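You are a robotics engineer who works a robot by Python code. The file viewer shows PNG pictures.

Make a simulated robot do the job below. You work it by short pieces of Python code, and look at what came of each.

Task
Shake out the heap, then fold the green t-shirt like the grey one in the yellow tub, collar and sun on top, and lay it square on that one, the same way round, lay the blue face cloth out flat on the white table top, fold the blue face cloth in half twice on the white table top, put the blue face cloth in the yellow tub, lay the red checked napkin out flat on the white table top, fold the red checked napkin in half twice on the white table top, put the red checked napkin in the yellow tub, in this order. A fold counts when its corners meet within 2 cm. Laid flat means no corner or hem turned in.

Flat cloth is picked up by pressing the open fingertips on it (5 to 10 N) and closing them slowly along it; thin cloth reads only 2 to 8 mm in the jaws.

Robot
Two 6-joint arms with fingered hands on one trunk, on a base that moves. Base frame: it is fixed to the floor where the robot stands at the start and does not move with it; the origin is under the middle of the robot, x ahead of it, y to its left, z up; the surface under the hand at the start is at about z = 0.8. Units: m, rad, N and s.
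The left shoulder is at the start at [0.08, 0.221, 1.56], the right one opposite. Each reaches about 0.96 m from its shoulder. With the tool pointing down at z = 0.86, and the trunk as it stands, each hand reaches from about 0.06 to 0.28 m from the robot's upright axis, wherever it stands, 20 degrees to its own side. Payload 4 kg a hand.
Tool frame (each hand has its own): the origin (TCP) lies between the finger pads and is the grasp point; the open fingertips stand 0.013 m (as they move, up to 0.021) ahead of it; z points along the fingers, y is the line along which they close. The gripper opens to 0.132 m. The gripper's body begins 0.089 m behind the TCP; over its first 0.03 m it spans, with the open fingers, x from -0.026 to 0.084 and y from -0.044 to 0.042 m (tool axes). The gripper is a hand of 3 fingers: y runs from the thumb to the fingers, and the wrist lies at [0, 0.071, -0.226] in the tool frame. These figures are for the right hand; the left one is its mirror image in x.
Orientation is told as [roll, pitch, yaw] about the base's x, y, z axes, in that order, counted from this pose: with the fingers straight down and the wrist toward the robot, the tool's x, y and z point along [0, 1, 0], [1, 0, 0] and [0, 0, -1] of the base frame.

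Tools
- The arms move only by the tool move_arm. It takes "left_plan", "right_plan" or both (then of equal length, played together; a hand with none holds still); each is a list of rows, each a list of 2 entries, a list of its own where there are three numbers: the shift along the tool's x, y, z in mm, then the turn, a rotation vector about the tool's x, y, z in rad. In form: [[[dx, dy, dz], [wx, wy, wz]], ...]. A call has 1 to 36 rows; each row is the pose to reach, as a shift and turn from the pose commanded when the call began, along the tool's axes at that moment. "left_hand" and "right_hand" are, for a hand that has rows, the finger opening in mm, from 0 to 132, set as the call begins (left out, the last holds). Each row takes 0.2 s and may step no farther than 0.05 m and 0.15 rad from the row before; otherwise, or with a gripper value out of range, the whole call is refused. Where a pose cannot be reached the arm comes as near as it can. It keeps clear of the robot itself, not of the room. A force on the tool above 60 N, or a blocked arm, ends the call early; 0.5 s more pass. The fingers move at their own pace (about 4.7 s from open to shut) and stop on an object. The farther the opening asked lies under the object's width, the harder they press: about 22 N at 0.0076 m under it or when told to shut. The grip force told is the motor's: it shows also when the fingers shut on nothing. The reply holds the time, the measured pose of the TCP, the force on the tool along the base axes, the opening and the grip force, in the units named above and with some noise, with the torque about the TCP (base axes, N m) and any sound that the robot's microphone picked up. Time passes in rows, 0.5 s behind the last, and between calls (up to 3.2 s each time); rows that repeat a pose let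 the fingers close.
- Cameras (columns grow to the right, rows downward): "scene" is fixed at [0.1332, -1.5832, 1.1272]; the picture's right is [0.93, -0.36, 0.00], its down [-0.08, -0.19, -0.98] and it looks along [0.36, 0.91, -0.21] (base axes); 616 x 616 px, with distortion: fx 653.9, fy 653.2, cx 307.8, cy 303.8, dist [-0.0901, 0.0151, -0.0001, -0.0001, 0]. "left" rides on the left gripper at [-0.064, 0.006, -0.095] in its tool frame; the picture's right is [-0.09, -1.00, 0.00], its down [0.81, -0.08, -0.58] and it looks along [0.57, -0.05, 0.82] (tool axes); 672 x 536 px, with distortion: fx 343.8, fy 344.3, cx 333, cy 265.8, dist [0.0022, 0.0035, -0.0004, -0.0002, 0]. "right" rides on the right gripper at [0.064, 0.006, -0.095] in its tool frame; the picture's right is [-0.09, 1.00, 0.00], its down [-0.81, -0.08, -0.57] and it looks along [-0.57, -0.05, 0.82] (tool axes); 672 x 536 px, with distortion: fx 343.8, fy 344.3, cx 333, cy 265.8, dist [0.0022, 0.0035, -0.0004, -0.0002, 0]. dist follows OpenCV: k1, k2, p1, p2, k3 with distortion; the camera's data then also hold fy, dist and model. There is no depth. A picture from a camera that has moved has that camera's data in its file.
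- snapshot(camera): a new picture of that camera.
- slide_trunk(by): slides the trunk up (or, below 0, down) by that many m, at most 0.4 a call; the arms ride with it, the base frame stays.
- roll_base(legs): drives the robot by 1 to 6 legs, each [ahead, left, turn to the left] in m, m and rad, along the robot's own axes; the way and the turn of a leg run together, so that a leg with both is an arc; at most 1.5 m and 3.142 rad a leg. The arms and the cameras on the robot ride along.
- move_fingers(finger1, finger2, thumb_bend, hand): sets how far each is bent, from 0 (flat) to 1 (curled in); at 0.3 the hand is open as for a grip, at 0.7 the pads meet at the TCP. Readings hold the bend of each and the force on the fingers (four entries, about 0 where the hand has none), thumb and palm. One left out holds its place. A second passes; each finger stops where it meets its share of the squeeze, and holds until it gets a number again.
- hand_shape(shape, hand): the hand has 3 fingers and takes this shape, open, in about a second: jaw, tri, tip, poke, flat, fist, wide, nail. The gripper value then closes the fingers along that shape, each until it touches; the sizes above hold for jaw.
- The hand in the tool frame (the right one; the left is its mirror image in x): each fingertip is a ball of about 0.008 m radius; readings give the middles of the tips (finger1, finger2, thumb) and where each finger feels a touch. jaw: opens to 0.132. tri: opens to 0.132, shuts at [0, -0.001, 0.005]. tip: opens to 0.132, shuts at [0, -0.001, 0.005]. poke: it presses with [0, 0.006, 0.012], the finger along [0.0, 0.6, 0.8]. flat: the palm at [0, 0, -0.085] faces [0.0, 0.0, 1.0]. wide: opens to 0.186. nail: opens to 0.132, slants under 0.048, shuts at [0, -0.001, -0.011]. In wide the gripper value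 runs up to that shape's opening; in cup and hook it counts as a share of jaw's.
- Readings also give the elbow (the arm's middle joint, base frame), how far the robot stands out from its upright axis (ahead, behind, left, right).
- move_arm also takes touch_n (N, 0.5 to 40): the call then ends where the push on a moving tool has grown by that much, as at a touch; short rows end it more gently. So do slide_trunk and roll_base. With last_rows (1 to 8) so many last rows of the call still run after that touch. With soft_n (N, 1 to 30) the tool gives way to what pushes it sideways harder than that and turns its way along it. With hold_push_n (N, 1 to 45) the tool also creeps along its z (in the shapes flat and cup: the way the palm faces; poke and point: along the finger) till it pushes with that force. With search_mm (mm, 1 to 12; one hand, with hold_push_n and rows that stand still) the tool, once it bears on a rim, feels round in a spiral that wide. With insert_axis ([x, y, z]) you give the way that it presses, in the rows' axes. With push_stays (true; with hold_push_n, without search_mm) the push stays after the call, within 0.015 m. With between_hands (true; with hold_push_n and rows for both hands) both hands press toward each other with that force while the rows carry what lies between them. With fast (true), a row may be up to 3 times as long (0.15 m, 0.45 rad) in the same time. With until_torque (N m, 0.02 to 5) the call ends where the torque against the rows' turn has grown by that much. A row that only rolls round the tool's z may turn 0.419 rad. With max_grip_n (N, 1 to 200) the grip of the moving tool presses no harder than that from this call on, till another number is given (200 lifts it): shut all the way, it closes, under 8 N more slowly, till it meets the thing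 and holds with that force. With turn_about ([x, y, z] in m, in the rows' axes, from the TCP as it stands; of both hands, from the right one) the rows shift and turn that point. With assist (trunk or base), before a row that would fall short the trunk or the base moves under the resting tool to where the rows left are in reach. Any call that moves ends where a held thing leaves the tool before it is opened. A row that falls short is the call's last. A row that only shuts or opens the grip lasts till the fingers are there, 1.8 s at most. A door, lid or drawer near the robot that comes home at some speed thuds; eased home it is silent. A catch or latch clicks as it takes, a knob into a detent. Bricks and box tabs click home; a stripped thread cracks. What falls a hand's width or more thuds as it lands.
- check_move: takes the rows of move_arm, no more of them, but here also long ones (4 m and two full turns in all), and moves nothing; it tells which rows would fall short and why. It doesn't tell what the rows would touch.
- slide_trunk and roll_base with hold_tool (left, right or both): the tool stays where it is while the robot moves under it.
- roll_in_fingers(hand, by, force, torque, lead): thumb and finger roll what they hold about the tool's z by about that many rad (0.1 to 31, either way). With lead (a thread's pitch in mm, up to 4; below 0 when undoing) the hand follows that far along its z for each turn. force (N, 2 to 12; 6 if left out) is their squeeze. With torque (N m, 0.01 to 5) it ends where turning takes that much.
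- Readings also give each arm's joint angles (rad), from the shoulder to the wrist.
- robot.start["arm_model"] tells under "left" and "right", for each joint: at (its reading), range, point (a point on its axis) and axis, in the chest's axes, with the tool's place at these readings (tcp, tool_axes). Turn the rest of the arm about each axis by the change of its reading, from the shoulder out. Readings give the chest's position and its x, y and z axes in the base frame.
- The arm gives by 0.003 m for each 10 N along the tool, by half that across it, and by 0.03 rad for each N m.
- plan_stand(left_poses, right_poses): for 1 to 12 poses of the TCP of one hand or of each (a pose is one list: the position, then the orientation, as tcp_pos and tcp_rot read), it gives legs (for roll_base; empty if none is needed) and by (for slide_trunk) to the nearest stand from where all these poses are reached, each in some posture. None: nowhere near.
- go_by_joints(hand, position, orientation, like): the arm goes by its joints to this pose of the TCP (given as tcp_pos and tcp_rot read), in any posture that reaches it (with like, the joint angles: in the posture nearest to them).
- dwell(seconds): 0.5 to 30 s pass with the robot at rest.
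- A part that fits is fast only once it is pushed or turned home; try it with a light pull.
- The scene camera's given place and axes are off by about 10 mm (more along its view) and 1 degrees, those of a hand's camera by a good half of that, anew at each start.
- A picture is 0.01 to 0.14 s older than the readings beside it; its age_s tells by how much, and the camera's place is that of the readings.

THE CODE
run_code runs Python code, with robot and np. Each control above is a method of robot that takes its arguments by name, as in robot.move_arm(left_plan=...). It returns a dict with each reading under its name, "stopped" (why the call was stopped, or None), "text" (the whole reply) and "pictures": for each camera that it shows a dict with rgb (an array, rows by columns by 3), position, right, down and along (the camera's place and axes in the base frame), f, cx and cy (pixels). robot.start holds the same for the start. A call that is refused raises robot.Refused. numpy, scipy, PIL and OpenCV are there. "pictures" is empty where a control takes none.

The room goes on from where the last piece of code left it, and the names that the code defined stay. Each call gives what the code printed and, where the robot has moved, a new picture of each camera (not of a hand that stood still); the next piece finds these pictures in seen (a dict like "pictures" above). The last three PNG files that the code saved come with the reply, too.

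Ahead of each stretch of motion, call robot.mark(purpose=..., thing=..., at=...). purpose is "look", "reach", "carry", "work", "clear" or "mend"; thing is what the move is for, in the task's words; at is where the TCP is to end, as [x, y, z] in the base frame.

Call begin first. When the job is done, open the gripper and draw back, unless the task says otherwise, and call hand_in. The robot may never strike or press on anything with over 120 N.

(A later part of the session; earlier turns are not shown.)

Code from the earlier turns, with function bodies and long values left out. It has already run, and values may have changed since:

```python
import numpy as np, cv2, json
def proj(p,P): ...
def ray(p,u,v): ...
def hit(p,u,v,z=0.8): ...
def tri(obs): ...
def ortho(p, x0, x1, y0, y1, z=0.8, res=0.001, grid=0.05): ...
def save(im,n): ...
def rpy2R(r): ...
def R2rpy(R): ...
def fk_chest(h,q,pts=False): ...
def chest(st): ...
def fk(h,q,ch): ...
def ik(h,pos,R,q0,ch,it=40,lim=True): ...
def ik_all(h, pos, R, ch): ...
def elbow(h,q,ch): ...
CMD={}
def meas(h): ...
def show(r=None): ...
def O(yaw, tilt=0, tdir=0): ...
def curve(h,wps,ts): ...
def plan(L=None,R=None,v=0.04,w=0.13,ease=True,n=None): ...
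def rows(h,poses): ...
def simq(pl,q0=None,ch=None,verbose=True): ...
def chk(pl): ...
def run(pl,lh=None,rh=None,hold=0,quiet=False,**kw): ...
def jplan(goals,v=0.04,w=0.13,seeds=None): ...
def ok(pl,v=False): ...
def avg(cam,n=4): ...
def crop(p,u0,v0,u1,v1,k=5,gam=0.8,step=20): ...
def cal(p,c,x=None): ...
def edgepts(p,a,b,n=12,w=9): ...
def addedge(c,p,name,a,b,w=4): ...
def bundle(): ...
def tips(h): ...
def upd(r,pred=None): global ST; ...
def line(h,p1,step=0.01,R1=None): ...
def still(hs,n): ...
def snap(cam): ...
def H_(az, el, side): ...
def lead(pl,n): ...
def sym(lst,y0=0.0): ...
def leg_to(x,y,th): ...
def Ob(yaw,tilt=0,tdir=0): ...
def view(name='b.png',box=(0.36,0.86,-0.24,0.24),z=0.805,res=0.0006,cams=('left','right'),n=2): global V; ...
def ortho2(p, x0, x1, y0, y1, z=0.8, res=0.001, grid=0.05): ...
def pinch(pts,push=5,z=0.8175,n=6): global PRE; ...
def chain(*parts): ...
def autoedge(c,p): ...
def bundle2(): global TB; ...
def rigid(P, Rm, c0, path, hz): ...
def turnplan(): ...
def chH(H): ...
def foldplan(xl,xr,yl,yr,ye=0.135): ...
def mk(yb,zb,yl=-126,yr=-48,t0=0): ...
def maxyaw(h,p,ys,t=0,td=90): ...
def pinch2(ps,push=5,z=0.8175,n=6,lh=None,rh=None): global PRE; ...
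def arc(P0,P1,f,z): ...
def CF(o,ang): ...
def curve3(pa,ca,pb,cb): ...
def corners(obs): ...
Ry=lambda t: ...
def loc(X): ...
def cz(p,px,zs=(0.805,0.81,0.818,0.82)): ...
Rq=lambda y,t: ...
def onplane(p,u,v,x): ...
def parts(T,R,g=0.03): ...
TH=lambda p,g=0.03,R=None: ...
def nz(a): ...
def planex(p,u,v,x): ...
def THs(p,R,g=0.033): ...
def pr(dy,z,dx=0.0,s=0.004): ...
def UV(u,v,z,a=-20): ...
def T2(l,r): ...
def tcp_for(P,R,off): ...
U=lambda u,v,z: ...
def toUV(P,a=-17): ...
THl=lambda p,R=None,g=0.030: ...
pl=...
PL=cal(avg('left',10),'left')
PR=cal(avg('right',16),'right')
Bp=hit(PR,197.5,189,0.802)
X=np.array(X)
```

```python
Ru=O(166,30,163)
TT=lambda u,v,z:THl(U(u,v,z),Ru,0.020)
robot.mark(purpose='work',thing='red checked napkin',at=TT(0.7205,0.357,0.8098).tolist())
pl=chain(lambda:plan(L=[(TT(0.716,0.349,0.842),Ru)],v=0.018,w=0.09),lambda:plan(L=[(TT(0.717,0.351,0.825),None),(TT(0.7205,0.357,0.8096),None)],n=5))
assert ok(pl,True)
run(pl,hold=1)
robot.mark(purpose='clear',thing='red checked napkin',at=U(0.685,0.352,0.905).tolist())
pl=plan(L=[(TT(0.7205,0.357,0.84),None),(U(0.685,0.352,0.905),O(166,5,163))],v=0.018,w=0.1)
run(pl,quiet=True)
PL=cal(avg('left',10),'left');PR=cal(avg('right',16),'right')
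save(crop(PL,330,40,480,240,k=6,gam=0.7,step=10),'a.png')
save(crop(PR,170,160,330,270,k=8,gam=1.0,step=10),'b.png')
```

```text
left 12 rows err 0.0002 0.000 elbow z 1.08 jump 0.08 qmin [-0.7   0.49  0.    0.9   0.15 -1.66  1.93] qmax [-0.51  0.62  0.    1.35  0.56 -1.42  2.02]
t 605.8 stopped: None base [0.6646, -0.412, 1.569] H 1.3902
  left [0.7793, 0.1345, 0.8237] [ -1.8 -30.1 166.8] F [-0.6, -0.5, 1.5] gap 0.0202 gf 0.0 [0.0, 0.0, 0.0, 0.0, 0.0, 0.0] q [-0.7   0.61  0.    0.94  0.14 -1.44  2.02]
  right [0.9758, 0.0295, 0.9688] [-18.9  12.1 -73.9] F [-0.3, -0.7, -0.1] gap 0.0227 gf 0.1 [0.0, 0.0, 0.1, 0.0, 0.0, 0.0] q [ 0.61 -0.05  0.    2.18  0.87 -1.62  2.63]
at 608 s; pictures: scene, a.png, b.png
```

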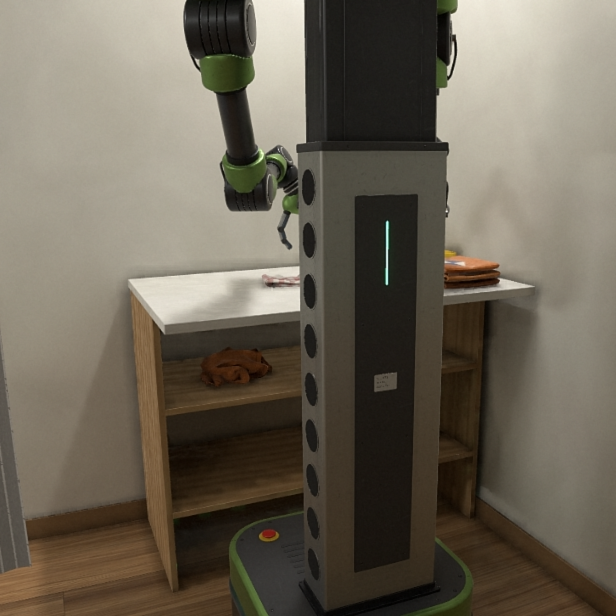

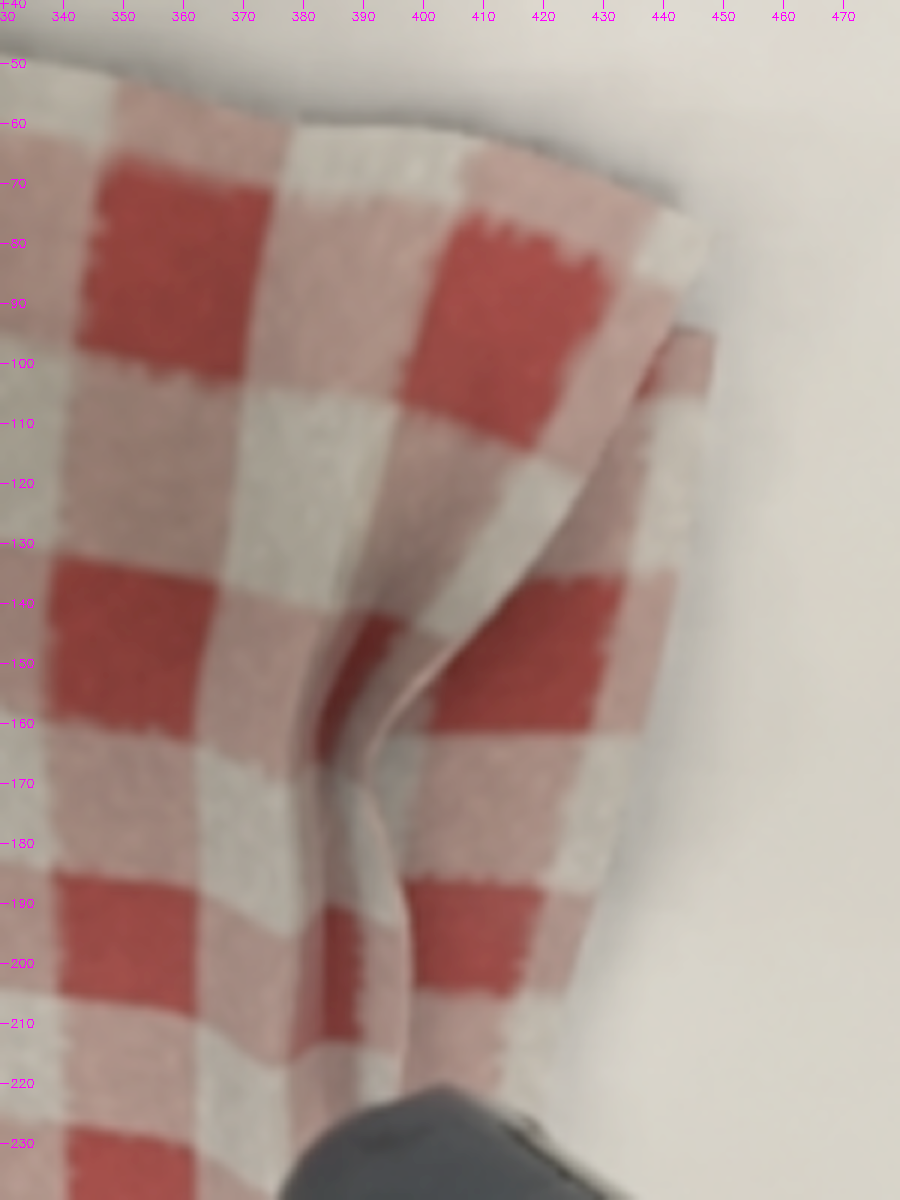

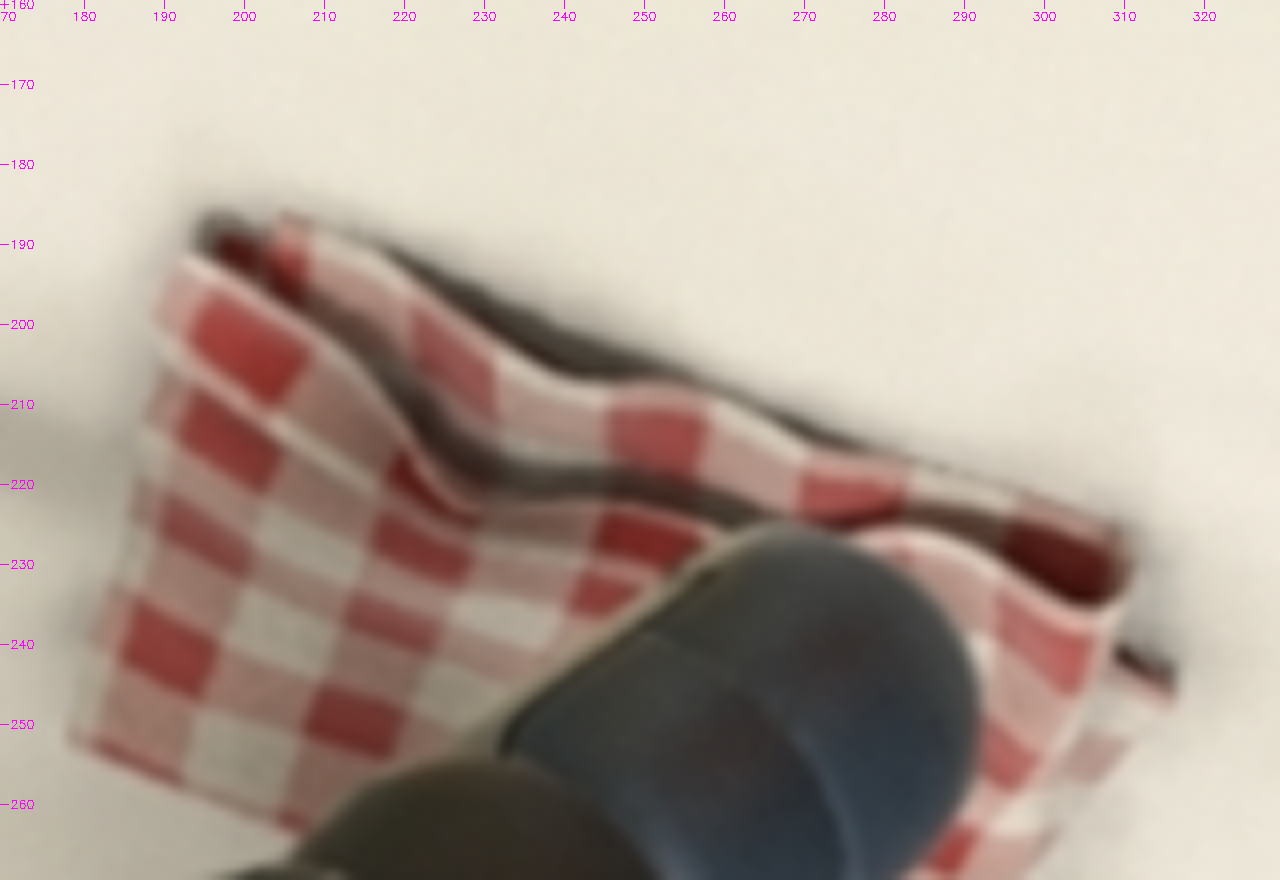

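```python
X=[T2((448.5,95.5),(204.5,186))[0],T2((447.5,77),(192,191))[0],hit(PR,197,189,0.802),np.array([0.8042,0.1596,0.8])]
X=np.array(X);print([toUV(x) for x in X]);print((np.linalg.norm(X[:,None,:2]-X[None,:,:2],axis=2)*1000).round(0));print((np.linalg.norm(X[:,None]-X[None,:],axis=2)*1000).round(0))
G=U(0.662,0.268,0.817);print(G)
for dx in (0.0,0.12,0.19,0.25):
    print(dx,[(t,td,maxyaw('right',G+[dx,0,0],range(-107,-50),t,td)) for t,td in ((7,85),(8,115),(10,130),(20,85),(20,100))])
```

```text
[array([0.7232, 0.3885, 0.8012]), array([0.7182, 0.3969, 0.8101]), array([0.7146, 0.3949, 0.802 ]), array([0.7224, 0.3878, 0.8   ])]
[[ 0. 10. 11.  1.]
 [10.  0.  4. 10.]
 [11.  4.  0. 11.]
 [ 1. 10. 11.  0.]]
[[ 0. 13. 11.  2.]
 [13.  0.  9. 14.]
 [11.  9.  0. 11.]
 [ 2. 14. 11.  0.]]
[0.71142937 0.06273961 0.817     ]
0.0 [(7, 85, -57), (8, 115, -59), (10, 130, -60), (20, 85, -54), (20, 100, -57)]
0.12 [(7, 85, -74), (8, 115, -76), (10, 130, -77), (20, 85, -73), (20, 100, -77)]
0.19 [(7, 85, -84), (8, 115, -86), (10, 130, -88), (20, 85, -86), (20, 100, -90)]
0.25 [(7, 85, -93), (8, 115, -95), (10, 130, -97), (20, 85, -96), (20, 100, -100)]
at 608 s; pictures: none, as the robot has not moved
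```

```python
ps=avg('scene',4)
try: qs=cal(ps,'scene')
except Exception as e: print(e);qs=ps
for px in ((177,591),(170,588),(149,500)): print('panel',hit(qs,*px,0.0).round(3))
for px in ((230,555),(235,535),(255,522),(296,514),(470,575)): print('base',[hit(qs,*px,z).round(3).tolist() for z in (0.15,0.2,0.25)])
print('table corner',hit(qs,164,325,0.8005).round(3))
save(crop(ps,120,420,500,616,k=3,gam=0.6,step=20),'a.png')
```

```text
panel [ 0.348 -0.013  0.   ]
panel [0.332 0.007 0.   ]
panel [0.346 0.524 0.   ]
base [[0.474, -0.12, 0.15], [0.456, -0.195, 0.2], [0.439, -0.27, 0.25]]
base [[0.511, -0.032, 0.15], [0.491, -0.112, 0.2], [0.472, -0.191, 0.25]]
base [[0.581, 0.013, 0.15], [0.557, -0.069, 0.2], [0.534, -0.15, 0.25]]
base [[0.703, 0.013, 0.15], [0.674, -0.069, 0.2], [0.645, -0.15, 0.25]]
base [[0.999, -0.42, 0.15], [0.955, -0.48, 0.2], [0.91, -0.539, 0.25]]
table corner [ 0.323 -0.233  0.8  ]
at 608 s; pictures: a.png
```

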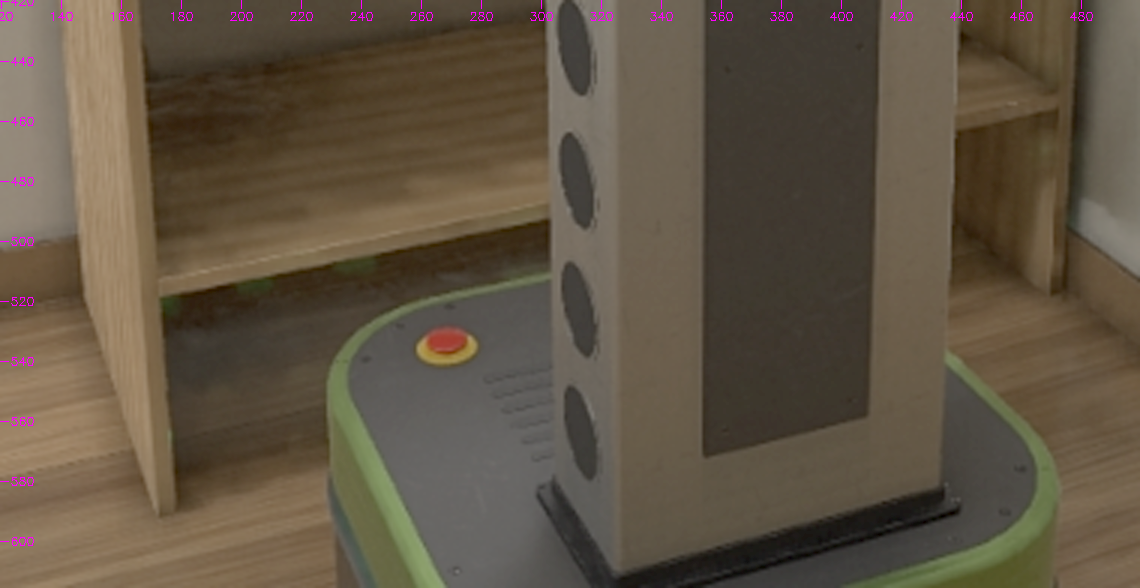

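```python
Rg=O(-85,7,96)
robot.mark(purpose='reach',thing='red checked napkin',at=[0.711,0.063,0.90])
pl=plan(L=[([0.70,0.15,0.96],O(180)),([0.56,0.17,0.98],O(-140))],R=[([0.945,0.045,0.945],O(-78,12,150)),([0.911,0.06,0.915],Rg)],v=0.035,w=0.12)
assert ok(pl,True)
run(pl,rh=32,quiet=True)
r=robot.roll_base(legs=[leg_to(0.465,-0.412,90)]);upd(r);show()
view(box=(0.60,0.84,0.0,0.24),z=0.812,res=0.0004,n=6)
```

```text
left 10 rows err 0.0002 0.000 elbow z 1.05 jump 0.09 qmin [-0.47  0.33  0.    1.41  0.45 -1.71  1.97] qmax [-0.12  0.47  0.    1.83  0.65 -1.6   2.54]
right 10 rows err 0.0000 0.000 elbow z 1.01 jump 0.15 qmin [ 0.1  -0.17  0.    2.18  0.15 -1.58  2.64] qmax [ 0.56 -0.05  0.    2.22  0.82 -1.22  2.96]
t 613.0 stopped: None base [0.4703, -0.4138, 1.571] H 1.3902
  left [0.3594, 0.1702, 0.9798] [ 2.0e-01  1.0e-01 -1.4e+02] F [0.1, -0.3, 0.3] gap 0.0187 gf 0.0 [0.1, 0.0, 0.1, 0.0, 0.0, 0.1] q [-0.12  0.32  0.    1.85  0.46 -1.61  2.54]
  right [0.7104, 0.0619, 0.9149] [ -0.3   7.  -84.7] F [-0.1, -1.6, 1.0] gap 0.032 gf 0.2 [0.0, 0.0, 0.0, 0.0, 0.0, 0.0] q [ 0.1  -0.18  0.    2.2   0.15 -1.22  2.96]
at 613 s; pictures: scene, right, left, b.png
```

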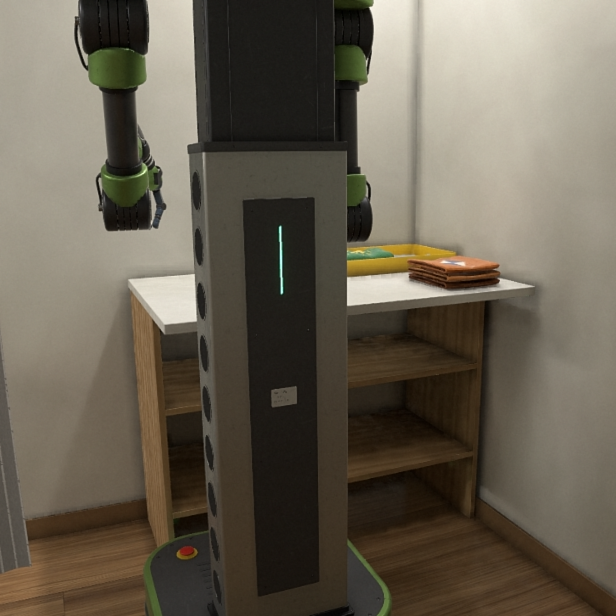

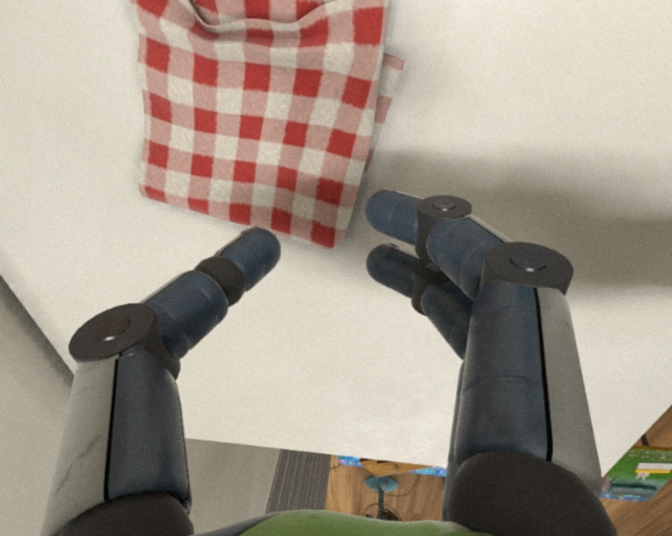

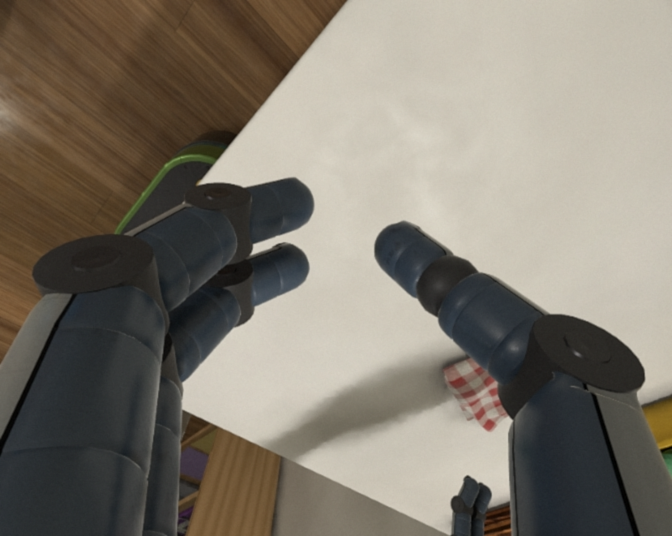

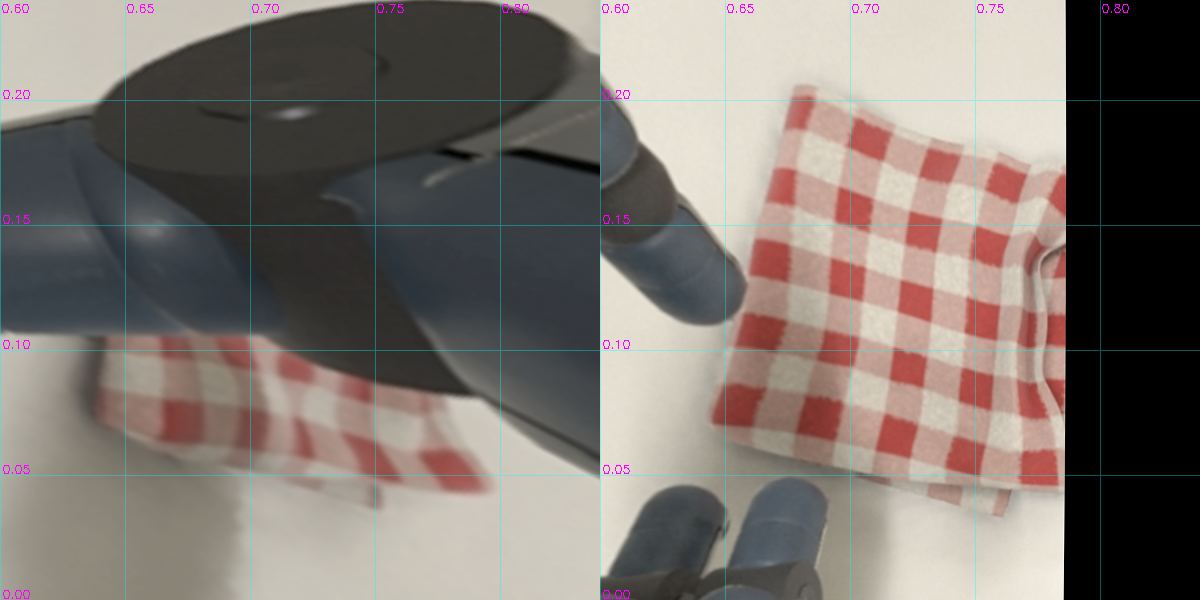

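```python
show()
print(CMD)
```

```text
t 613.0 stopped: None base [0.4703, -0.4138, 1.571] H 1.3902
  left [0.3594, 0.1702, 0.9798] [ 2.0e-01  1.0e-01 -1.4e+02] F [0.1, -0.3, 0.3] gap 0.0187 gf 0.0 [0.1, 0.0, 0.1, 0.0, 0.0, 0.1] q [-0.12  0.32  0.    1.85  0.46 -1.61  2.54]
  right [0.7104, 0.0619, 0.9149] [ -0.3   7.  -84.7] F [-0.1, -1.6, 1.0] gap 0.032 gf 0.2 [0.0, 0.0, 0.0, 0.0, 0.0, 0.0] q [ 0.1  -0.18  0.    2.2   0.15 -1.22  2.96]
{'left': (array([0.3594, 0.1702, 0.9798]), array([[ 0.64312938, -0.76574654,  0.00410404],
       [-0.76574709, -0.64313937, -0.00177671],
       [ 0.00399998, -0.002     , -0.99999   ]])), 'right': (array([0.7104, 0.0619, 0.9149]), array([[ 0.99562868,  0.09197446, -0.01625521],
       [ 0.09326791, -0.98829672,  0.12070915],
       [-0.00496282, -0.12169758, -0.99255482]]))}
at 613 s; pictures: none, as the robot has not moved
```

```python
a=avg('right',3);b=avg('left',3);s=avg('scene',3)
save(a['rgb'],'a.png');save(s['rgb'],'c.png')
view(box=(0.58,0.88,-0.04,0.26),z=0.81,res=0.0005)
```

```text
at 613 s; pictures: a.png, c.png, b.png
```

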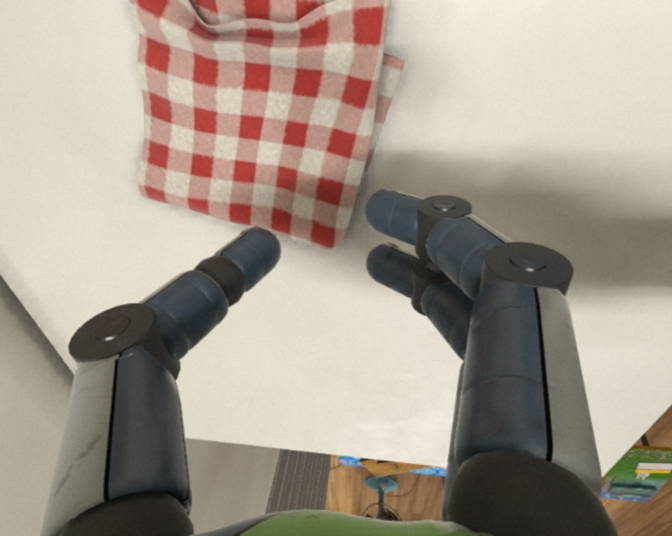

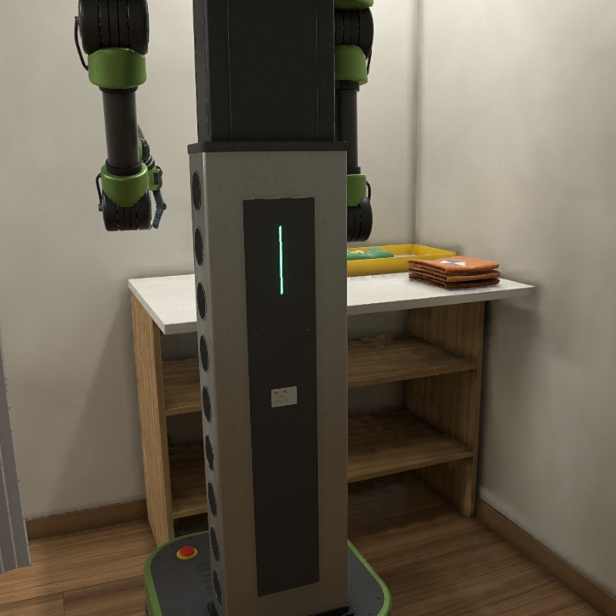

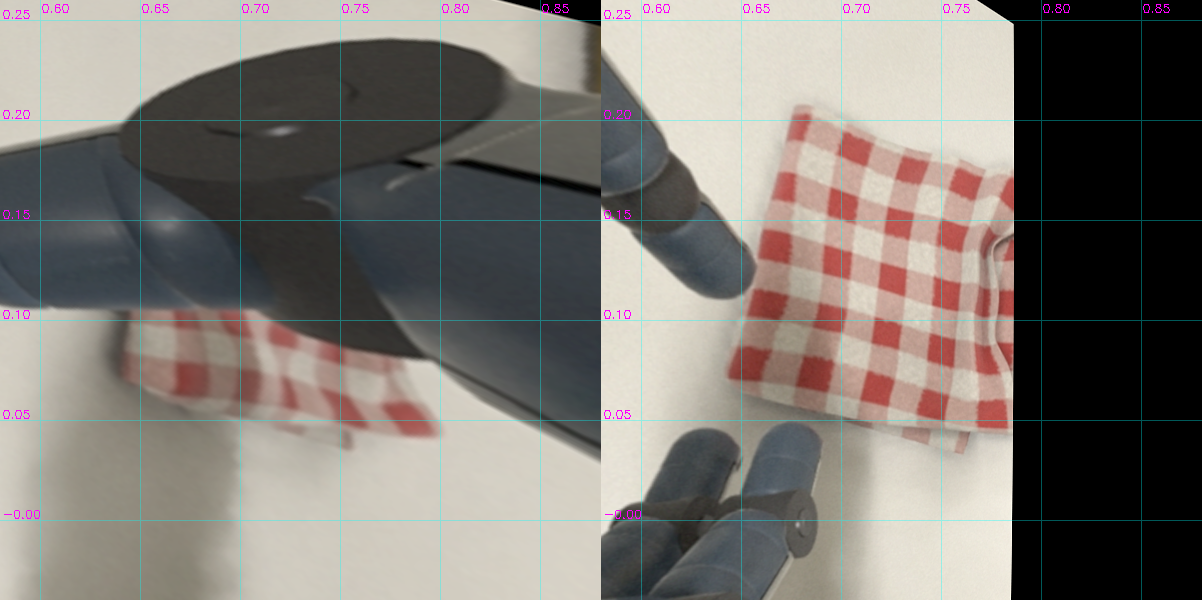

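```python
Rg=CMD['right'][1]
print(parts(np.array([0.712,0.062,0.81]),Rg,0.032))
robot.mark(purpose='reach',thing='red checked napkin',at=[0.712,0.062,0.812])
pl=plan(R=[([0.712,0.062,0.835],Rg),([0.712,0.062,0.8175],None)],v=0.018)
assert ok(pl)
run(pl,quiet=True)
run(still(['right'],2),hold_push_n=6)
a=avg('right',2);save(a['rgb'],'a.png')
```

```text
{'thumb': array([0.71 , 0.087, 0.809]), 'f1': array([0.726, 0.04 , 0.802]), 'f2': array([0.702, 0.038, 0.802]), 'tknuck': array([0.708, 0.111, 0.864]), 'cam': array([0.798, 0.052, 0.908]), 'wrist': array([ 0.722, -0.035,  1.026])}
t 615.8 stopped: None base [0.4704, -0.4138, 1.571] H 1.3903
  left [0.3588, 0.17, 0.9799] [ 2.0e-01  1.0e-01 -1.4e+02] F [0.2, -0.1, 0.0] gap 0.0187 gf 0.0 [0.1, 0.1, 0.0, 0.0, 0.1, 0.0] q [-0.12  0.32  0.    1.85  0.46 -1.61  2.54]
  right [0.7117, 0.0617, 0.8171] [ -0.2   7.  -84.7] F [0.4, -1.8, 4.5] gap 0.032 gf 0.0 [0.0, 0.8, 0.1, 0.1, 0.1, 0.0] q [ 0.11 -0.23  0.    1.96  0.18 -0.93  2.9 ]
at 616 s; pictures: scene, right, a.png
```

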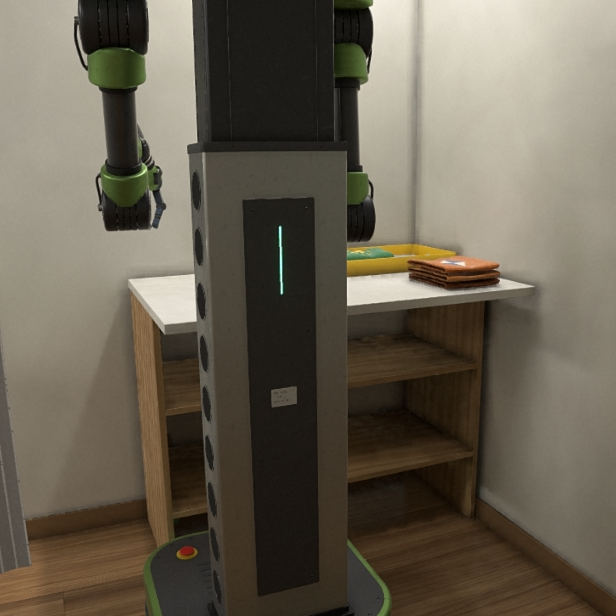

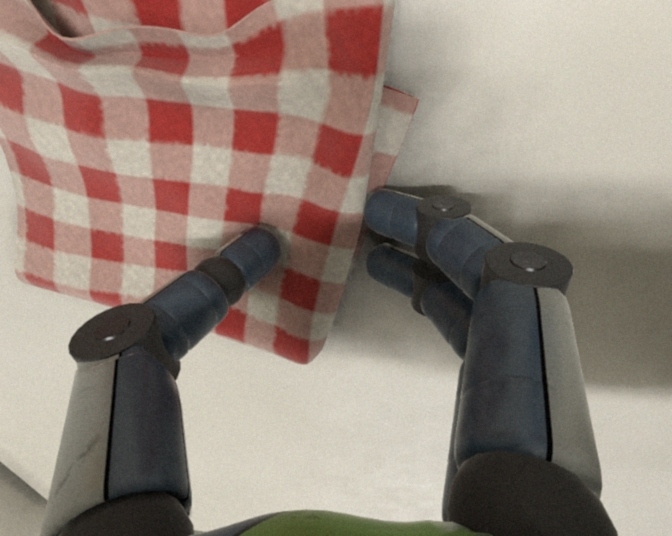

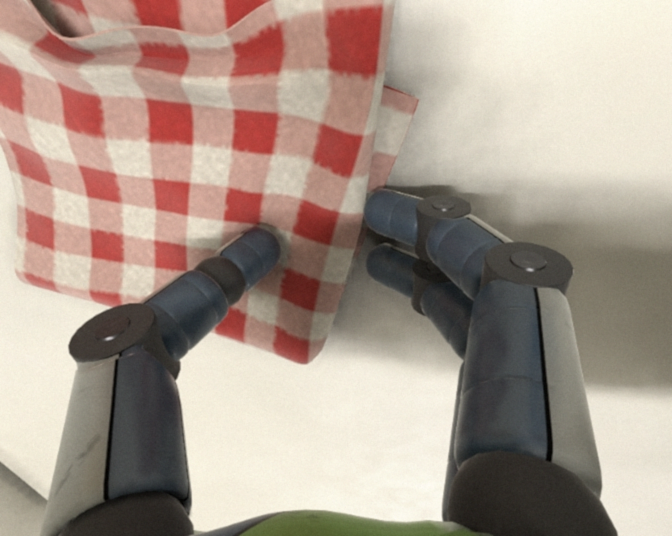

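```python
r=run(still(['right'],7),rh=0,hold_push_n=7)
print([ (k,v) for k,v in r.items() if 'right' in k and ('tip' in k or 'touch' in k)])
a=avg('right',2);save(a['rgb'],'a.png')
```

```text
t 619.2 stopped: None base [0.4704, -0.4138, 1.571] H 1.3902
  left [0.3586, 0.1699, 0.9799] [ 2.0e-01  1.0e-01 -1.4e+02] F [0.2, -0.3, 0.2] gap 0.0187 gf 0.1 [0.1, 0.0, 0.0, 0.0, 0.0, 0.0] q [-0.12  0.32  0.    1.84  0.46 -1.61  2.54]
  right [0.7112, 0.0629, 0.8153] [ -0.2   7.2 -84.7] F [0.1, -1.0, 6.4] gap 0.0 gf 22.0 [0.1, 0.0, 0.1, 0.0, 0.1, 0.0] q [ 0.11 -0.23  0.    1.95  0.19 -0.92  2.89]
[('right_fingertips', [[0.0122, 0.0062, 0.0057], [-0.0123, 0.0046, 0.0051], [0.0004, -0.0061, 0.005]])]
at 619 s; pictures: scene, right, a.png
```

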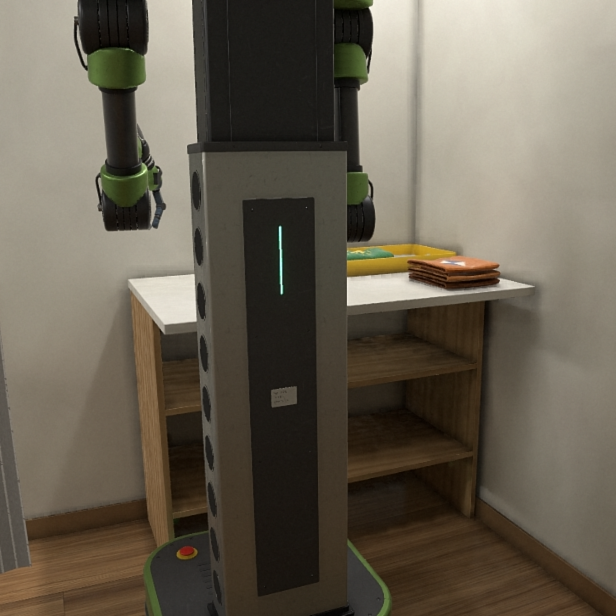

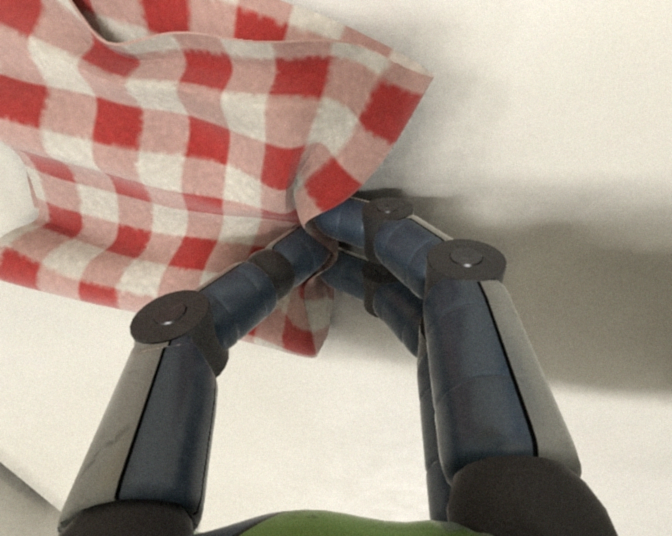

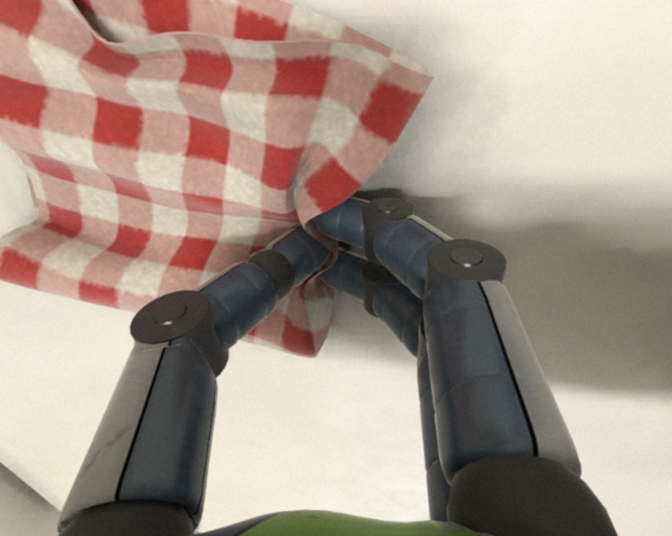

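```python
robot.mark(purpose='carry',thing='red checked napkin',at=[0.716,0.085,0.885])
pl=plan(R=[([0.712,0.066,0.84],Rg),([0.716,0.085,0.885],O(-82,4,96))],v=0.016)
assert ok(pl)
r=run(pl)
print(r['right_fingertips'])
a=avg('right',2);b=avg('left',3)
save(b['rgb'],'a.png')
```

```text
t 621.1 stopped: None base [0.4704, -0.4138, 1.571] H 1.3902
  left [0.3589, 0.1702, 0.9798] [ 2.000e-01  1.000e-01 -1.399e+02] F [0.1, -0.3, 0.5] gap 0.0187 gf 0.0 [0.1, 0.1, 0.0, 0.0, 0.1, 0.0] q [-0.12  0.32  0.    1.85  0.46 -1.61  2.54]
  right [0.7164, 0.0851, 0.8826] [  0.1   3.7 -82. ] F [-0.1, -1.0, 0.7] gap 0.0 gf 22.0 [0.1, 0.1, 0.0, 0.0, 0.0, 0.0] q [ 0.12 -0.1   0.    2.05  0.19 -1.21  2.89]
[[0.0122, 0.0062, 0.0057], [-0.0123, 0.0046, 0.0051], [0.0004, -0.0061, 0.005]]
at 621 s; pictures: scene, right, a.png
```

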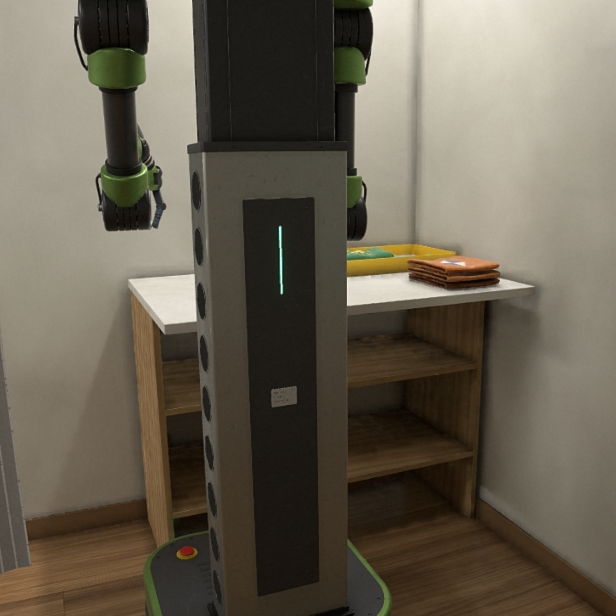

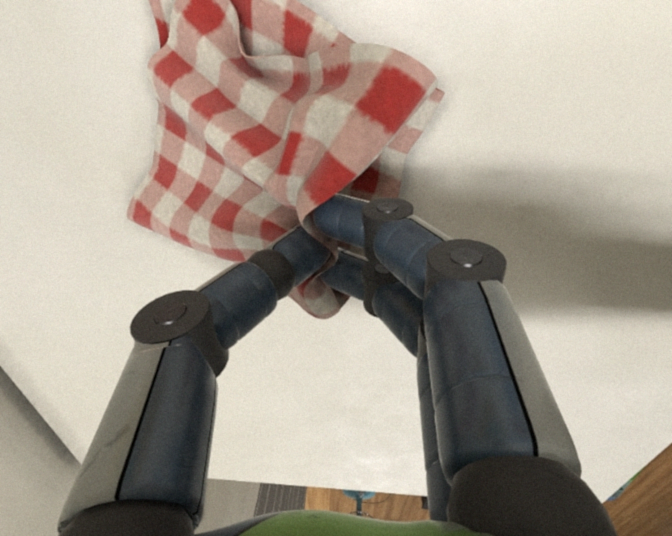

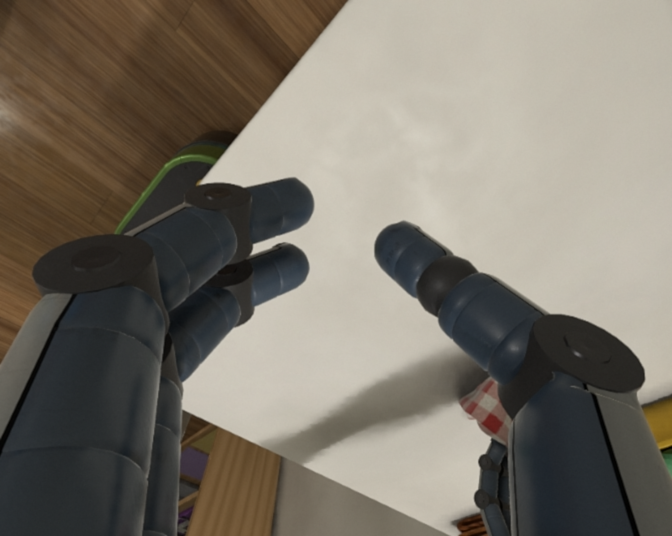

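```python
a=cal(avg('right',4),'right');b=cal(avg('left',4),'left')
save(crop(a,260,30,480,330,4),'a.png');save(crop(b,430,340,560,470,6),'b.png')
print(proj(a,np.array([0.762,0.034,0.803])), hit(a,443,92,0.803))
```

```text
[446.78220761  85.75229139] [0.75929218 0.03514361 0.803     ]
at 621 s; pictures: a.png, b.png
```

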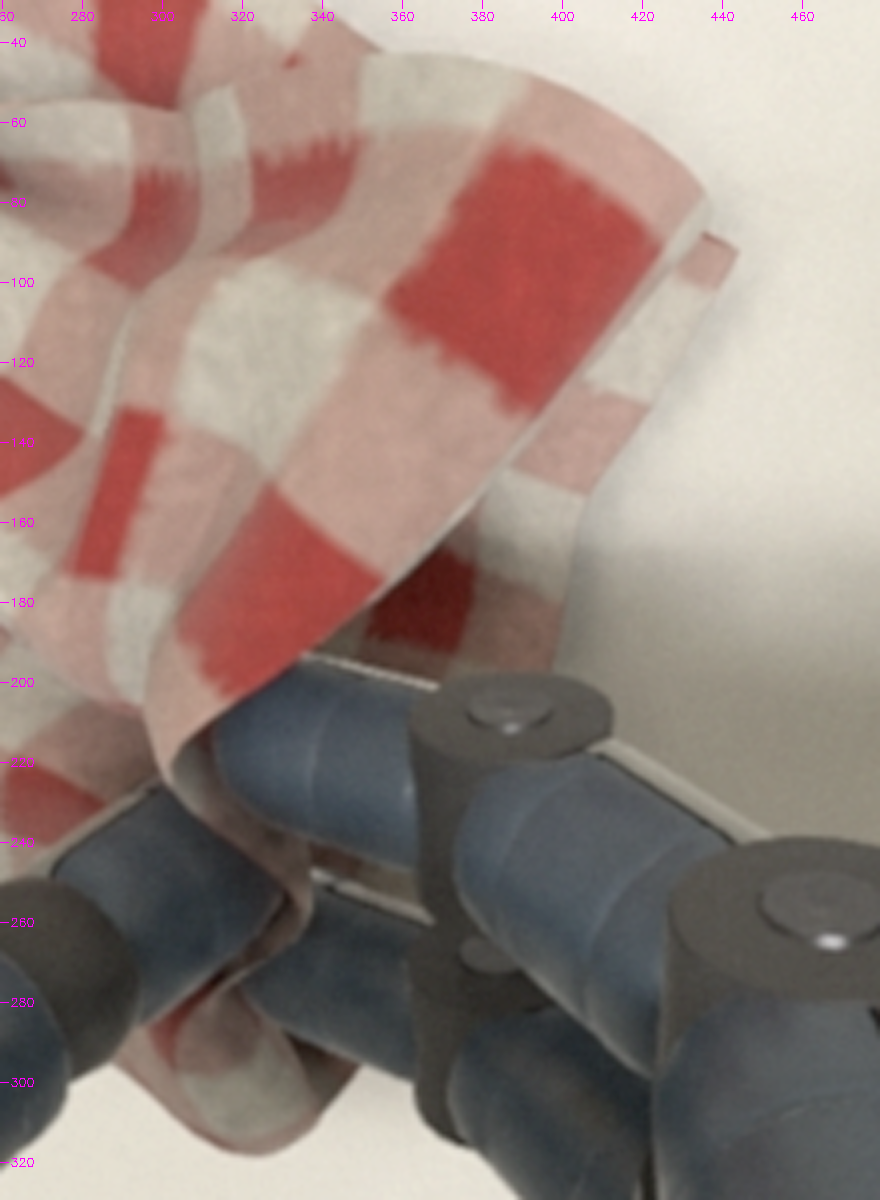

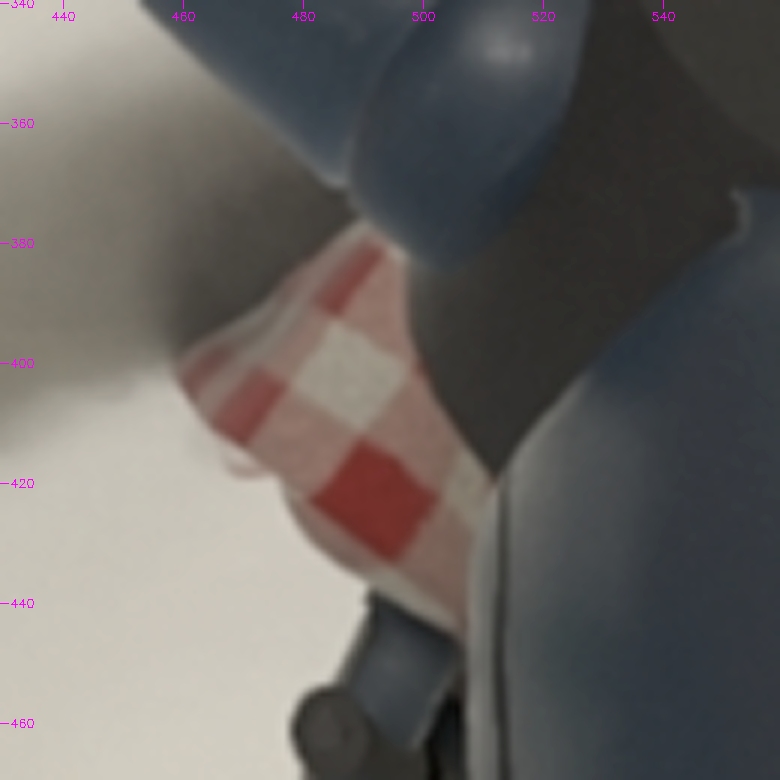

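```python
robot.mark(purpose='mend',thing='red checked napkin',at=[0.698,0.069,0.83])
Rg2=O(-86.5,7,96)
pl=plan(R=[([0.703,0.071,0.855],Rg2),([0.698,0.069,0.83],None)],v=0.014)
assert ok(pl,True)
r=run(pl)
a=cal(avg('right',3),'right')
save(a['rgb'],'a.png')
```

```text
right 6 rows err 0.0009 0.010 elbow z 1.01 jump 0.07 qmin [ 0.05 -0.2   0.    1.97  0.1  -1.18  2.91] qmax [ 0.11 -0.11  0.    2.04  0.17 -0.95  3.  ]
t 622.9 stopped: None base [0.4704, -0.4138, 1.571] H 1.3902
  left [0.3588, 0.1702, 0.9798] [ 2.0e-01  1.0e-01 -1.4e+02] F [0.0, -0.2, 0.3] gap 0.0187 gf 0.0 [0.1, 0.0, 0.1, 0.0, 0.0, 0.1] q [-0.12  0.32  0.    1.85  0.46 -1.61  2.54]
  right [0.6979, 0.0687, 0.8297] [ -0.2   6.8 -86.4] F [0.6, -1.0, 1.8] gap 0.0 gf 21.8 [0.0, 0.0, 0.0, 0.0, 0.0, 0.1] q [ 0.05 -0.21  0.    1.98  0.1  -0.96  3.01]
at 623 s; pictures: scene, right, a.png
```

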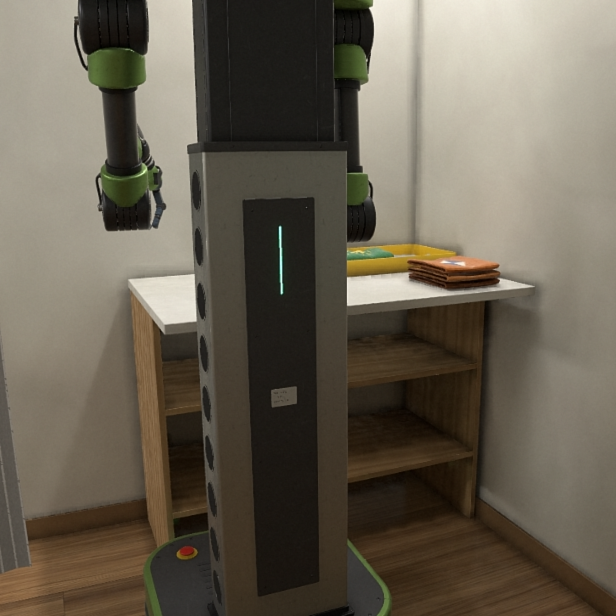

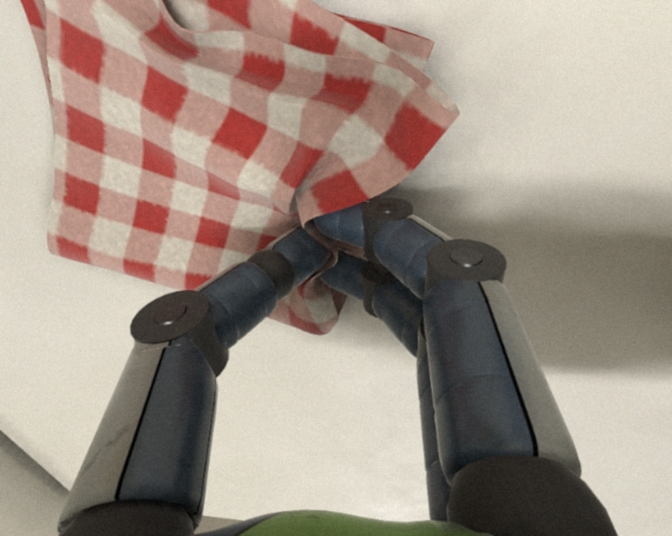

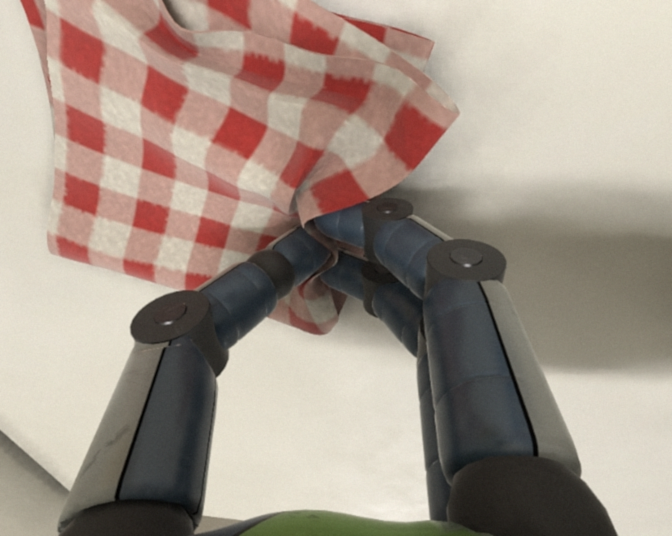

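```python
for z in (0.803,0.81,0.82,0.83):
    print(z,'bot',hit(a,433,42,z).round(3),'top',hit(a,459,113,z).round(3),'spine near',hit(a,325,333,z).round(3),'spine far',hit(a,49,252,z).round(3))
```

```text
0.803 bot [0.759 0.034 0.803] top [0.739 0.023 0.803] spine near [0.626 0.075 0.803] spine far [0.673 0.217 0.803]
0.81 bot [0.76  0.035 0.81 ] top [0.74  0.024 0.81 ] spine near [0.633 0.073 0.81 ] spine far [0.678 0.208 0.81 ]
0.82 bot [0.76  0.036 0.82 ] top [0.742 0.026 0.82 ] spine near [0.644 0.072 0.82 ] spine far [0.685 0.195 0.82 ]
0.83 bot [0.761 0.038 0.83 ] top [0.744 0.029 0.83 ] spine near [0.655 0.07  0.83 ] spine far [0.692 0.183 0.83 ]
at 623 s; pictures: none, as the robot has not moved
```

```python
pl=plan(R=[([0.702,0.073,0.828],Rg)],v=0.01,n=2)
run(pl,quiet=True)
run(still(['right'],5),rh=44,quiet=True)
a=avg('right',1);save(a['rgb'],'a.png')
show()
```

```text
t 625.7 stopped: None base [0.4704, -0.4138, 1.571] H 1.3902
  left [0.3588, 0.1702, 0.9798] [ 2.0e-01  1.0e-01 -1.4e+02] F [0.0, -0.2, 0.2] gap 0.0187 gf 0.1 [0.0, 0.0, 0.0, 0.0, 0.0, 0.0] q [-0.12  0.32  0.    1.85  0.46 -1.61  2.54]
  right [0.7019, 0.0731, 0.8282] [ -0.4   7.1 -84.9] F [-0.1, -1.2, 1.3] gap 0.0439 gf 0.1 [0.0, 0.1, 0.0, 0.0, 0.0, 0.0] q [ 0.07 -0.2   0.    1.97  0.15 -0.95  2.95]
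at 626 s; pictures: scene, right, a.png
```

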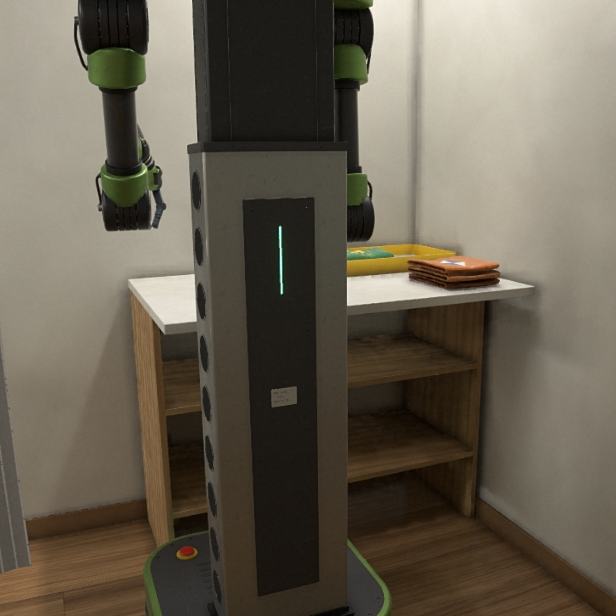

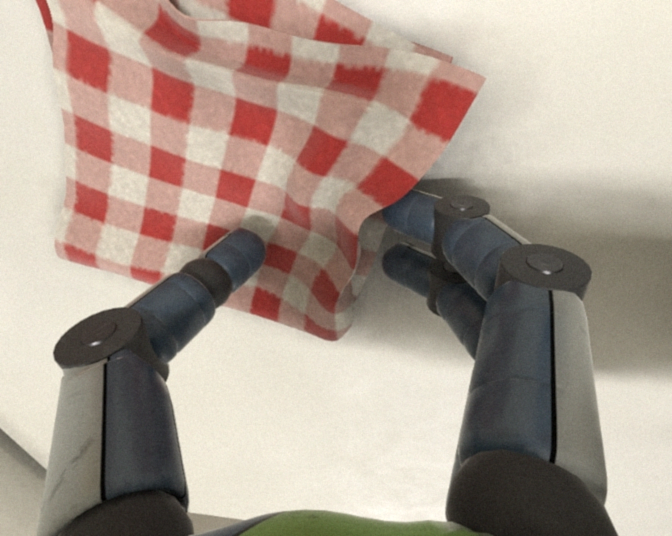

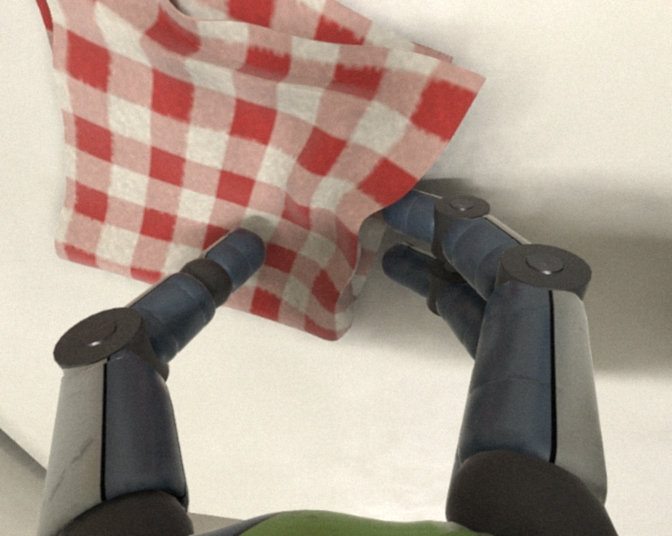

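```python
T=U(0.612,0.338,0.92);print(T)
robot.mark(purpose='reach',thing='red checked napkin',at=list(map(float,T)))
pl=plan(R=[([0.699,0.063,0.835],Rg),([0.696,0.062,0.865],O(-80,6,96)),(U(0.625,0.30,0.905),O(-50,3,96)),(T,O(-17))],v=0.025,w=0.14)
assert ok(pl,True)
run(pl,rh=46)
view(box=(0.58,0.88,-0.04,0.26),z=0.81,res=0.0004,cams=('right',))
```

```text
[0.68408015 0.14429952 0.92      ]
right 12 rows err 0.0000 0.000 elbow z 1.01 jump 0.13 qmin [ 0.07 -0.21  0.    1.73  0.14 -1.79  1.97] qmax [ 0.14  0.26  0.    2.07  0.71 -0.96  2.96]
t 628.7 stopped: None base [0.4704, -0.4138, 1.571] H 1.3902
  left [0.3589, 0.1701, 0.9798] [ 2.000e-01  1.000e-01 -1.399e+02] F [0.2, -0.1, 0.0] gap 0.0187 gf 0.2 [0.0, 0.0, 0.0, 0.0, 0.1, 0.0] q [-0.12  0.32  0.    1.85  0.46 -1.61  2.54]
  right [0.6846, 0.1444, 0.9199] [  0.2   0.1 -16.8] F [-0.3, -0.8, 1.4] gap 0.0455 gf 0.1 [0.0, 0.1, 0.0, 0.0, 0.1, 0.0] q [ 0.14  0.25  0.    1.76  0.71 -1.8   1.97]
at 629 s; pictures: scene, right, b.png
```

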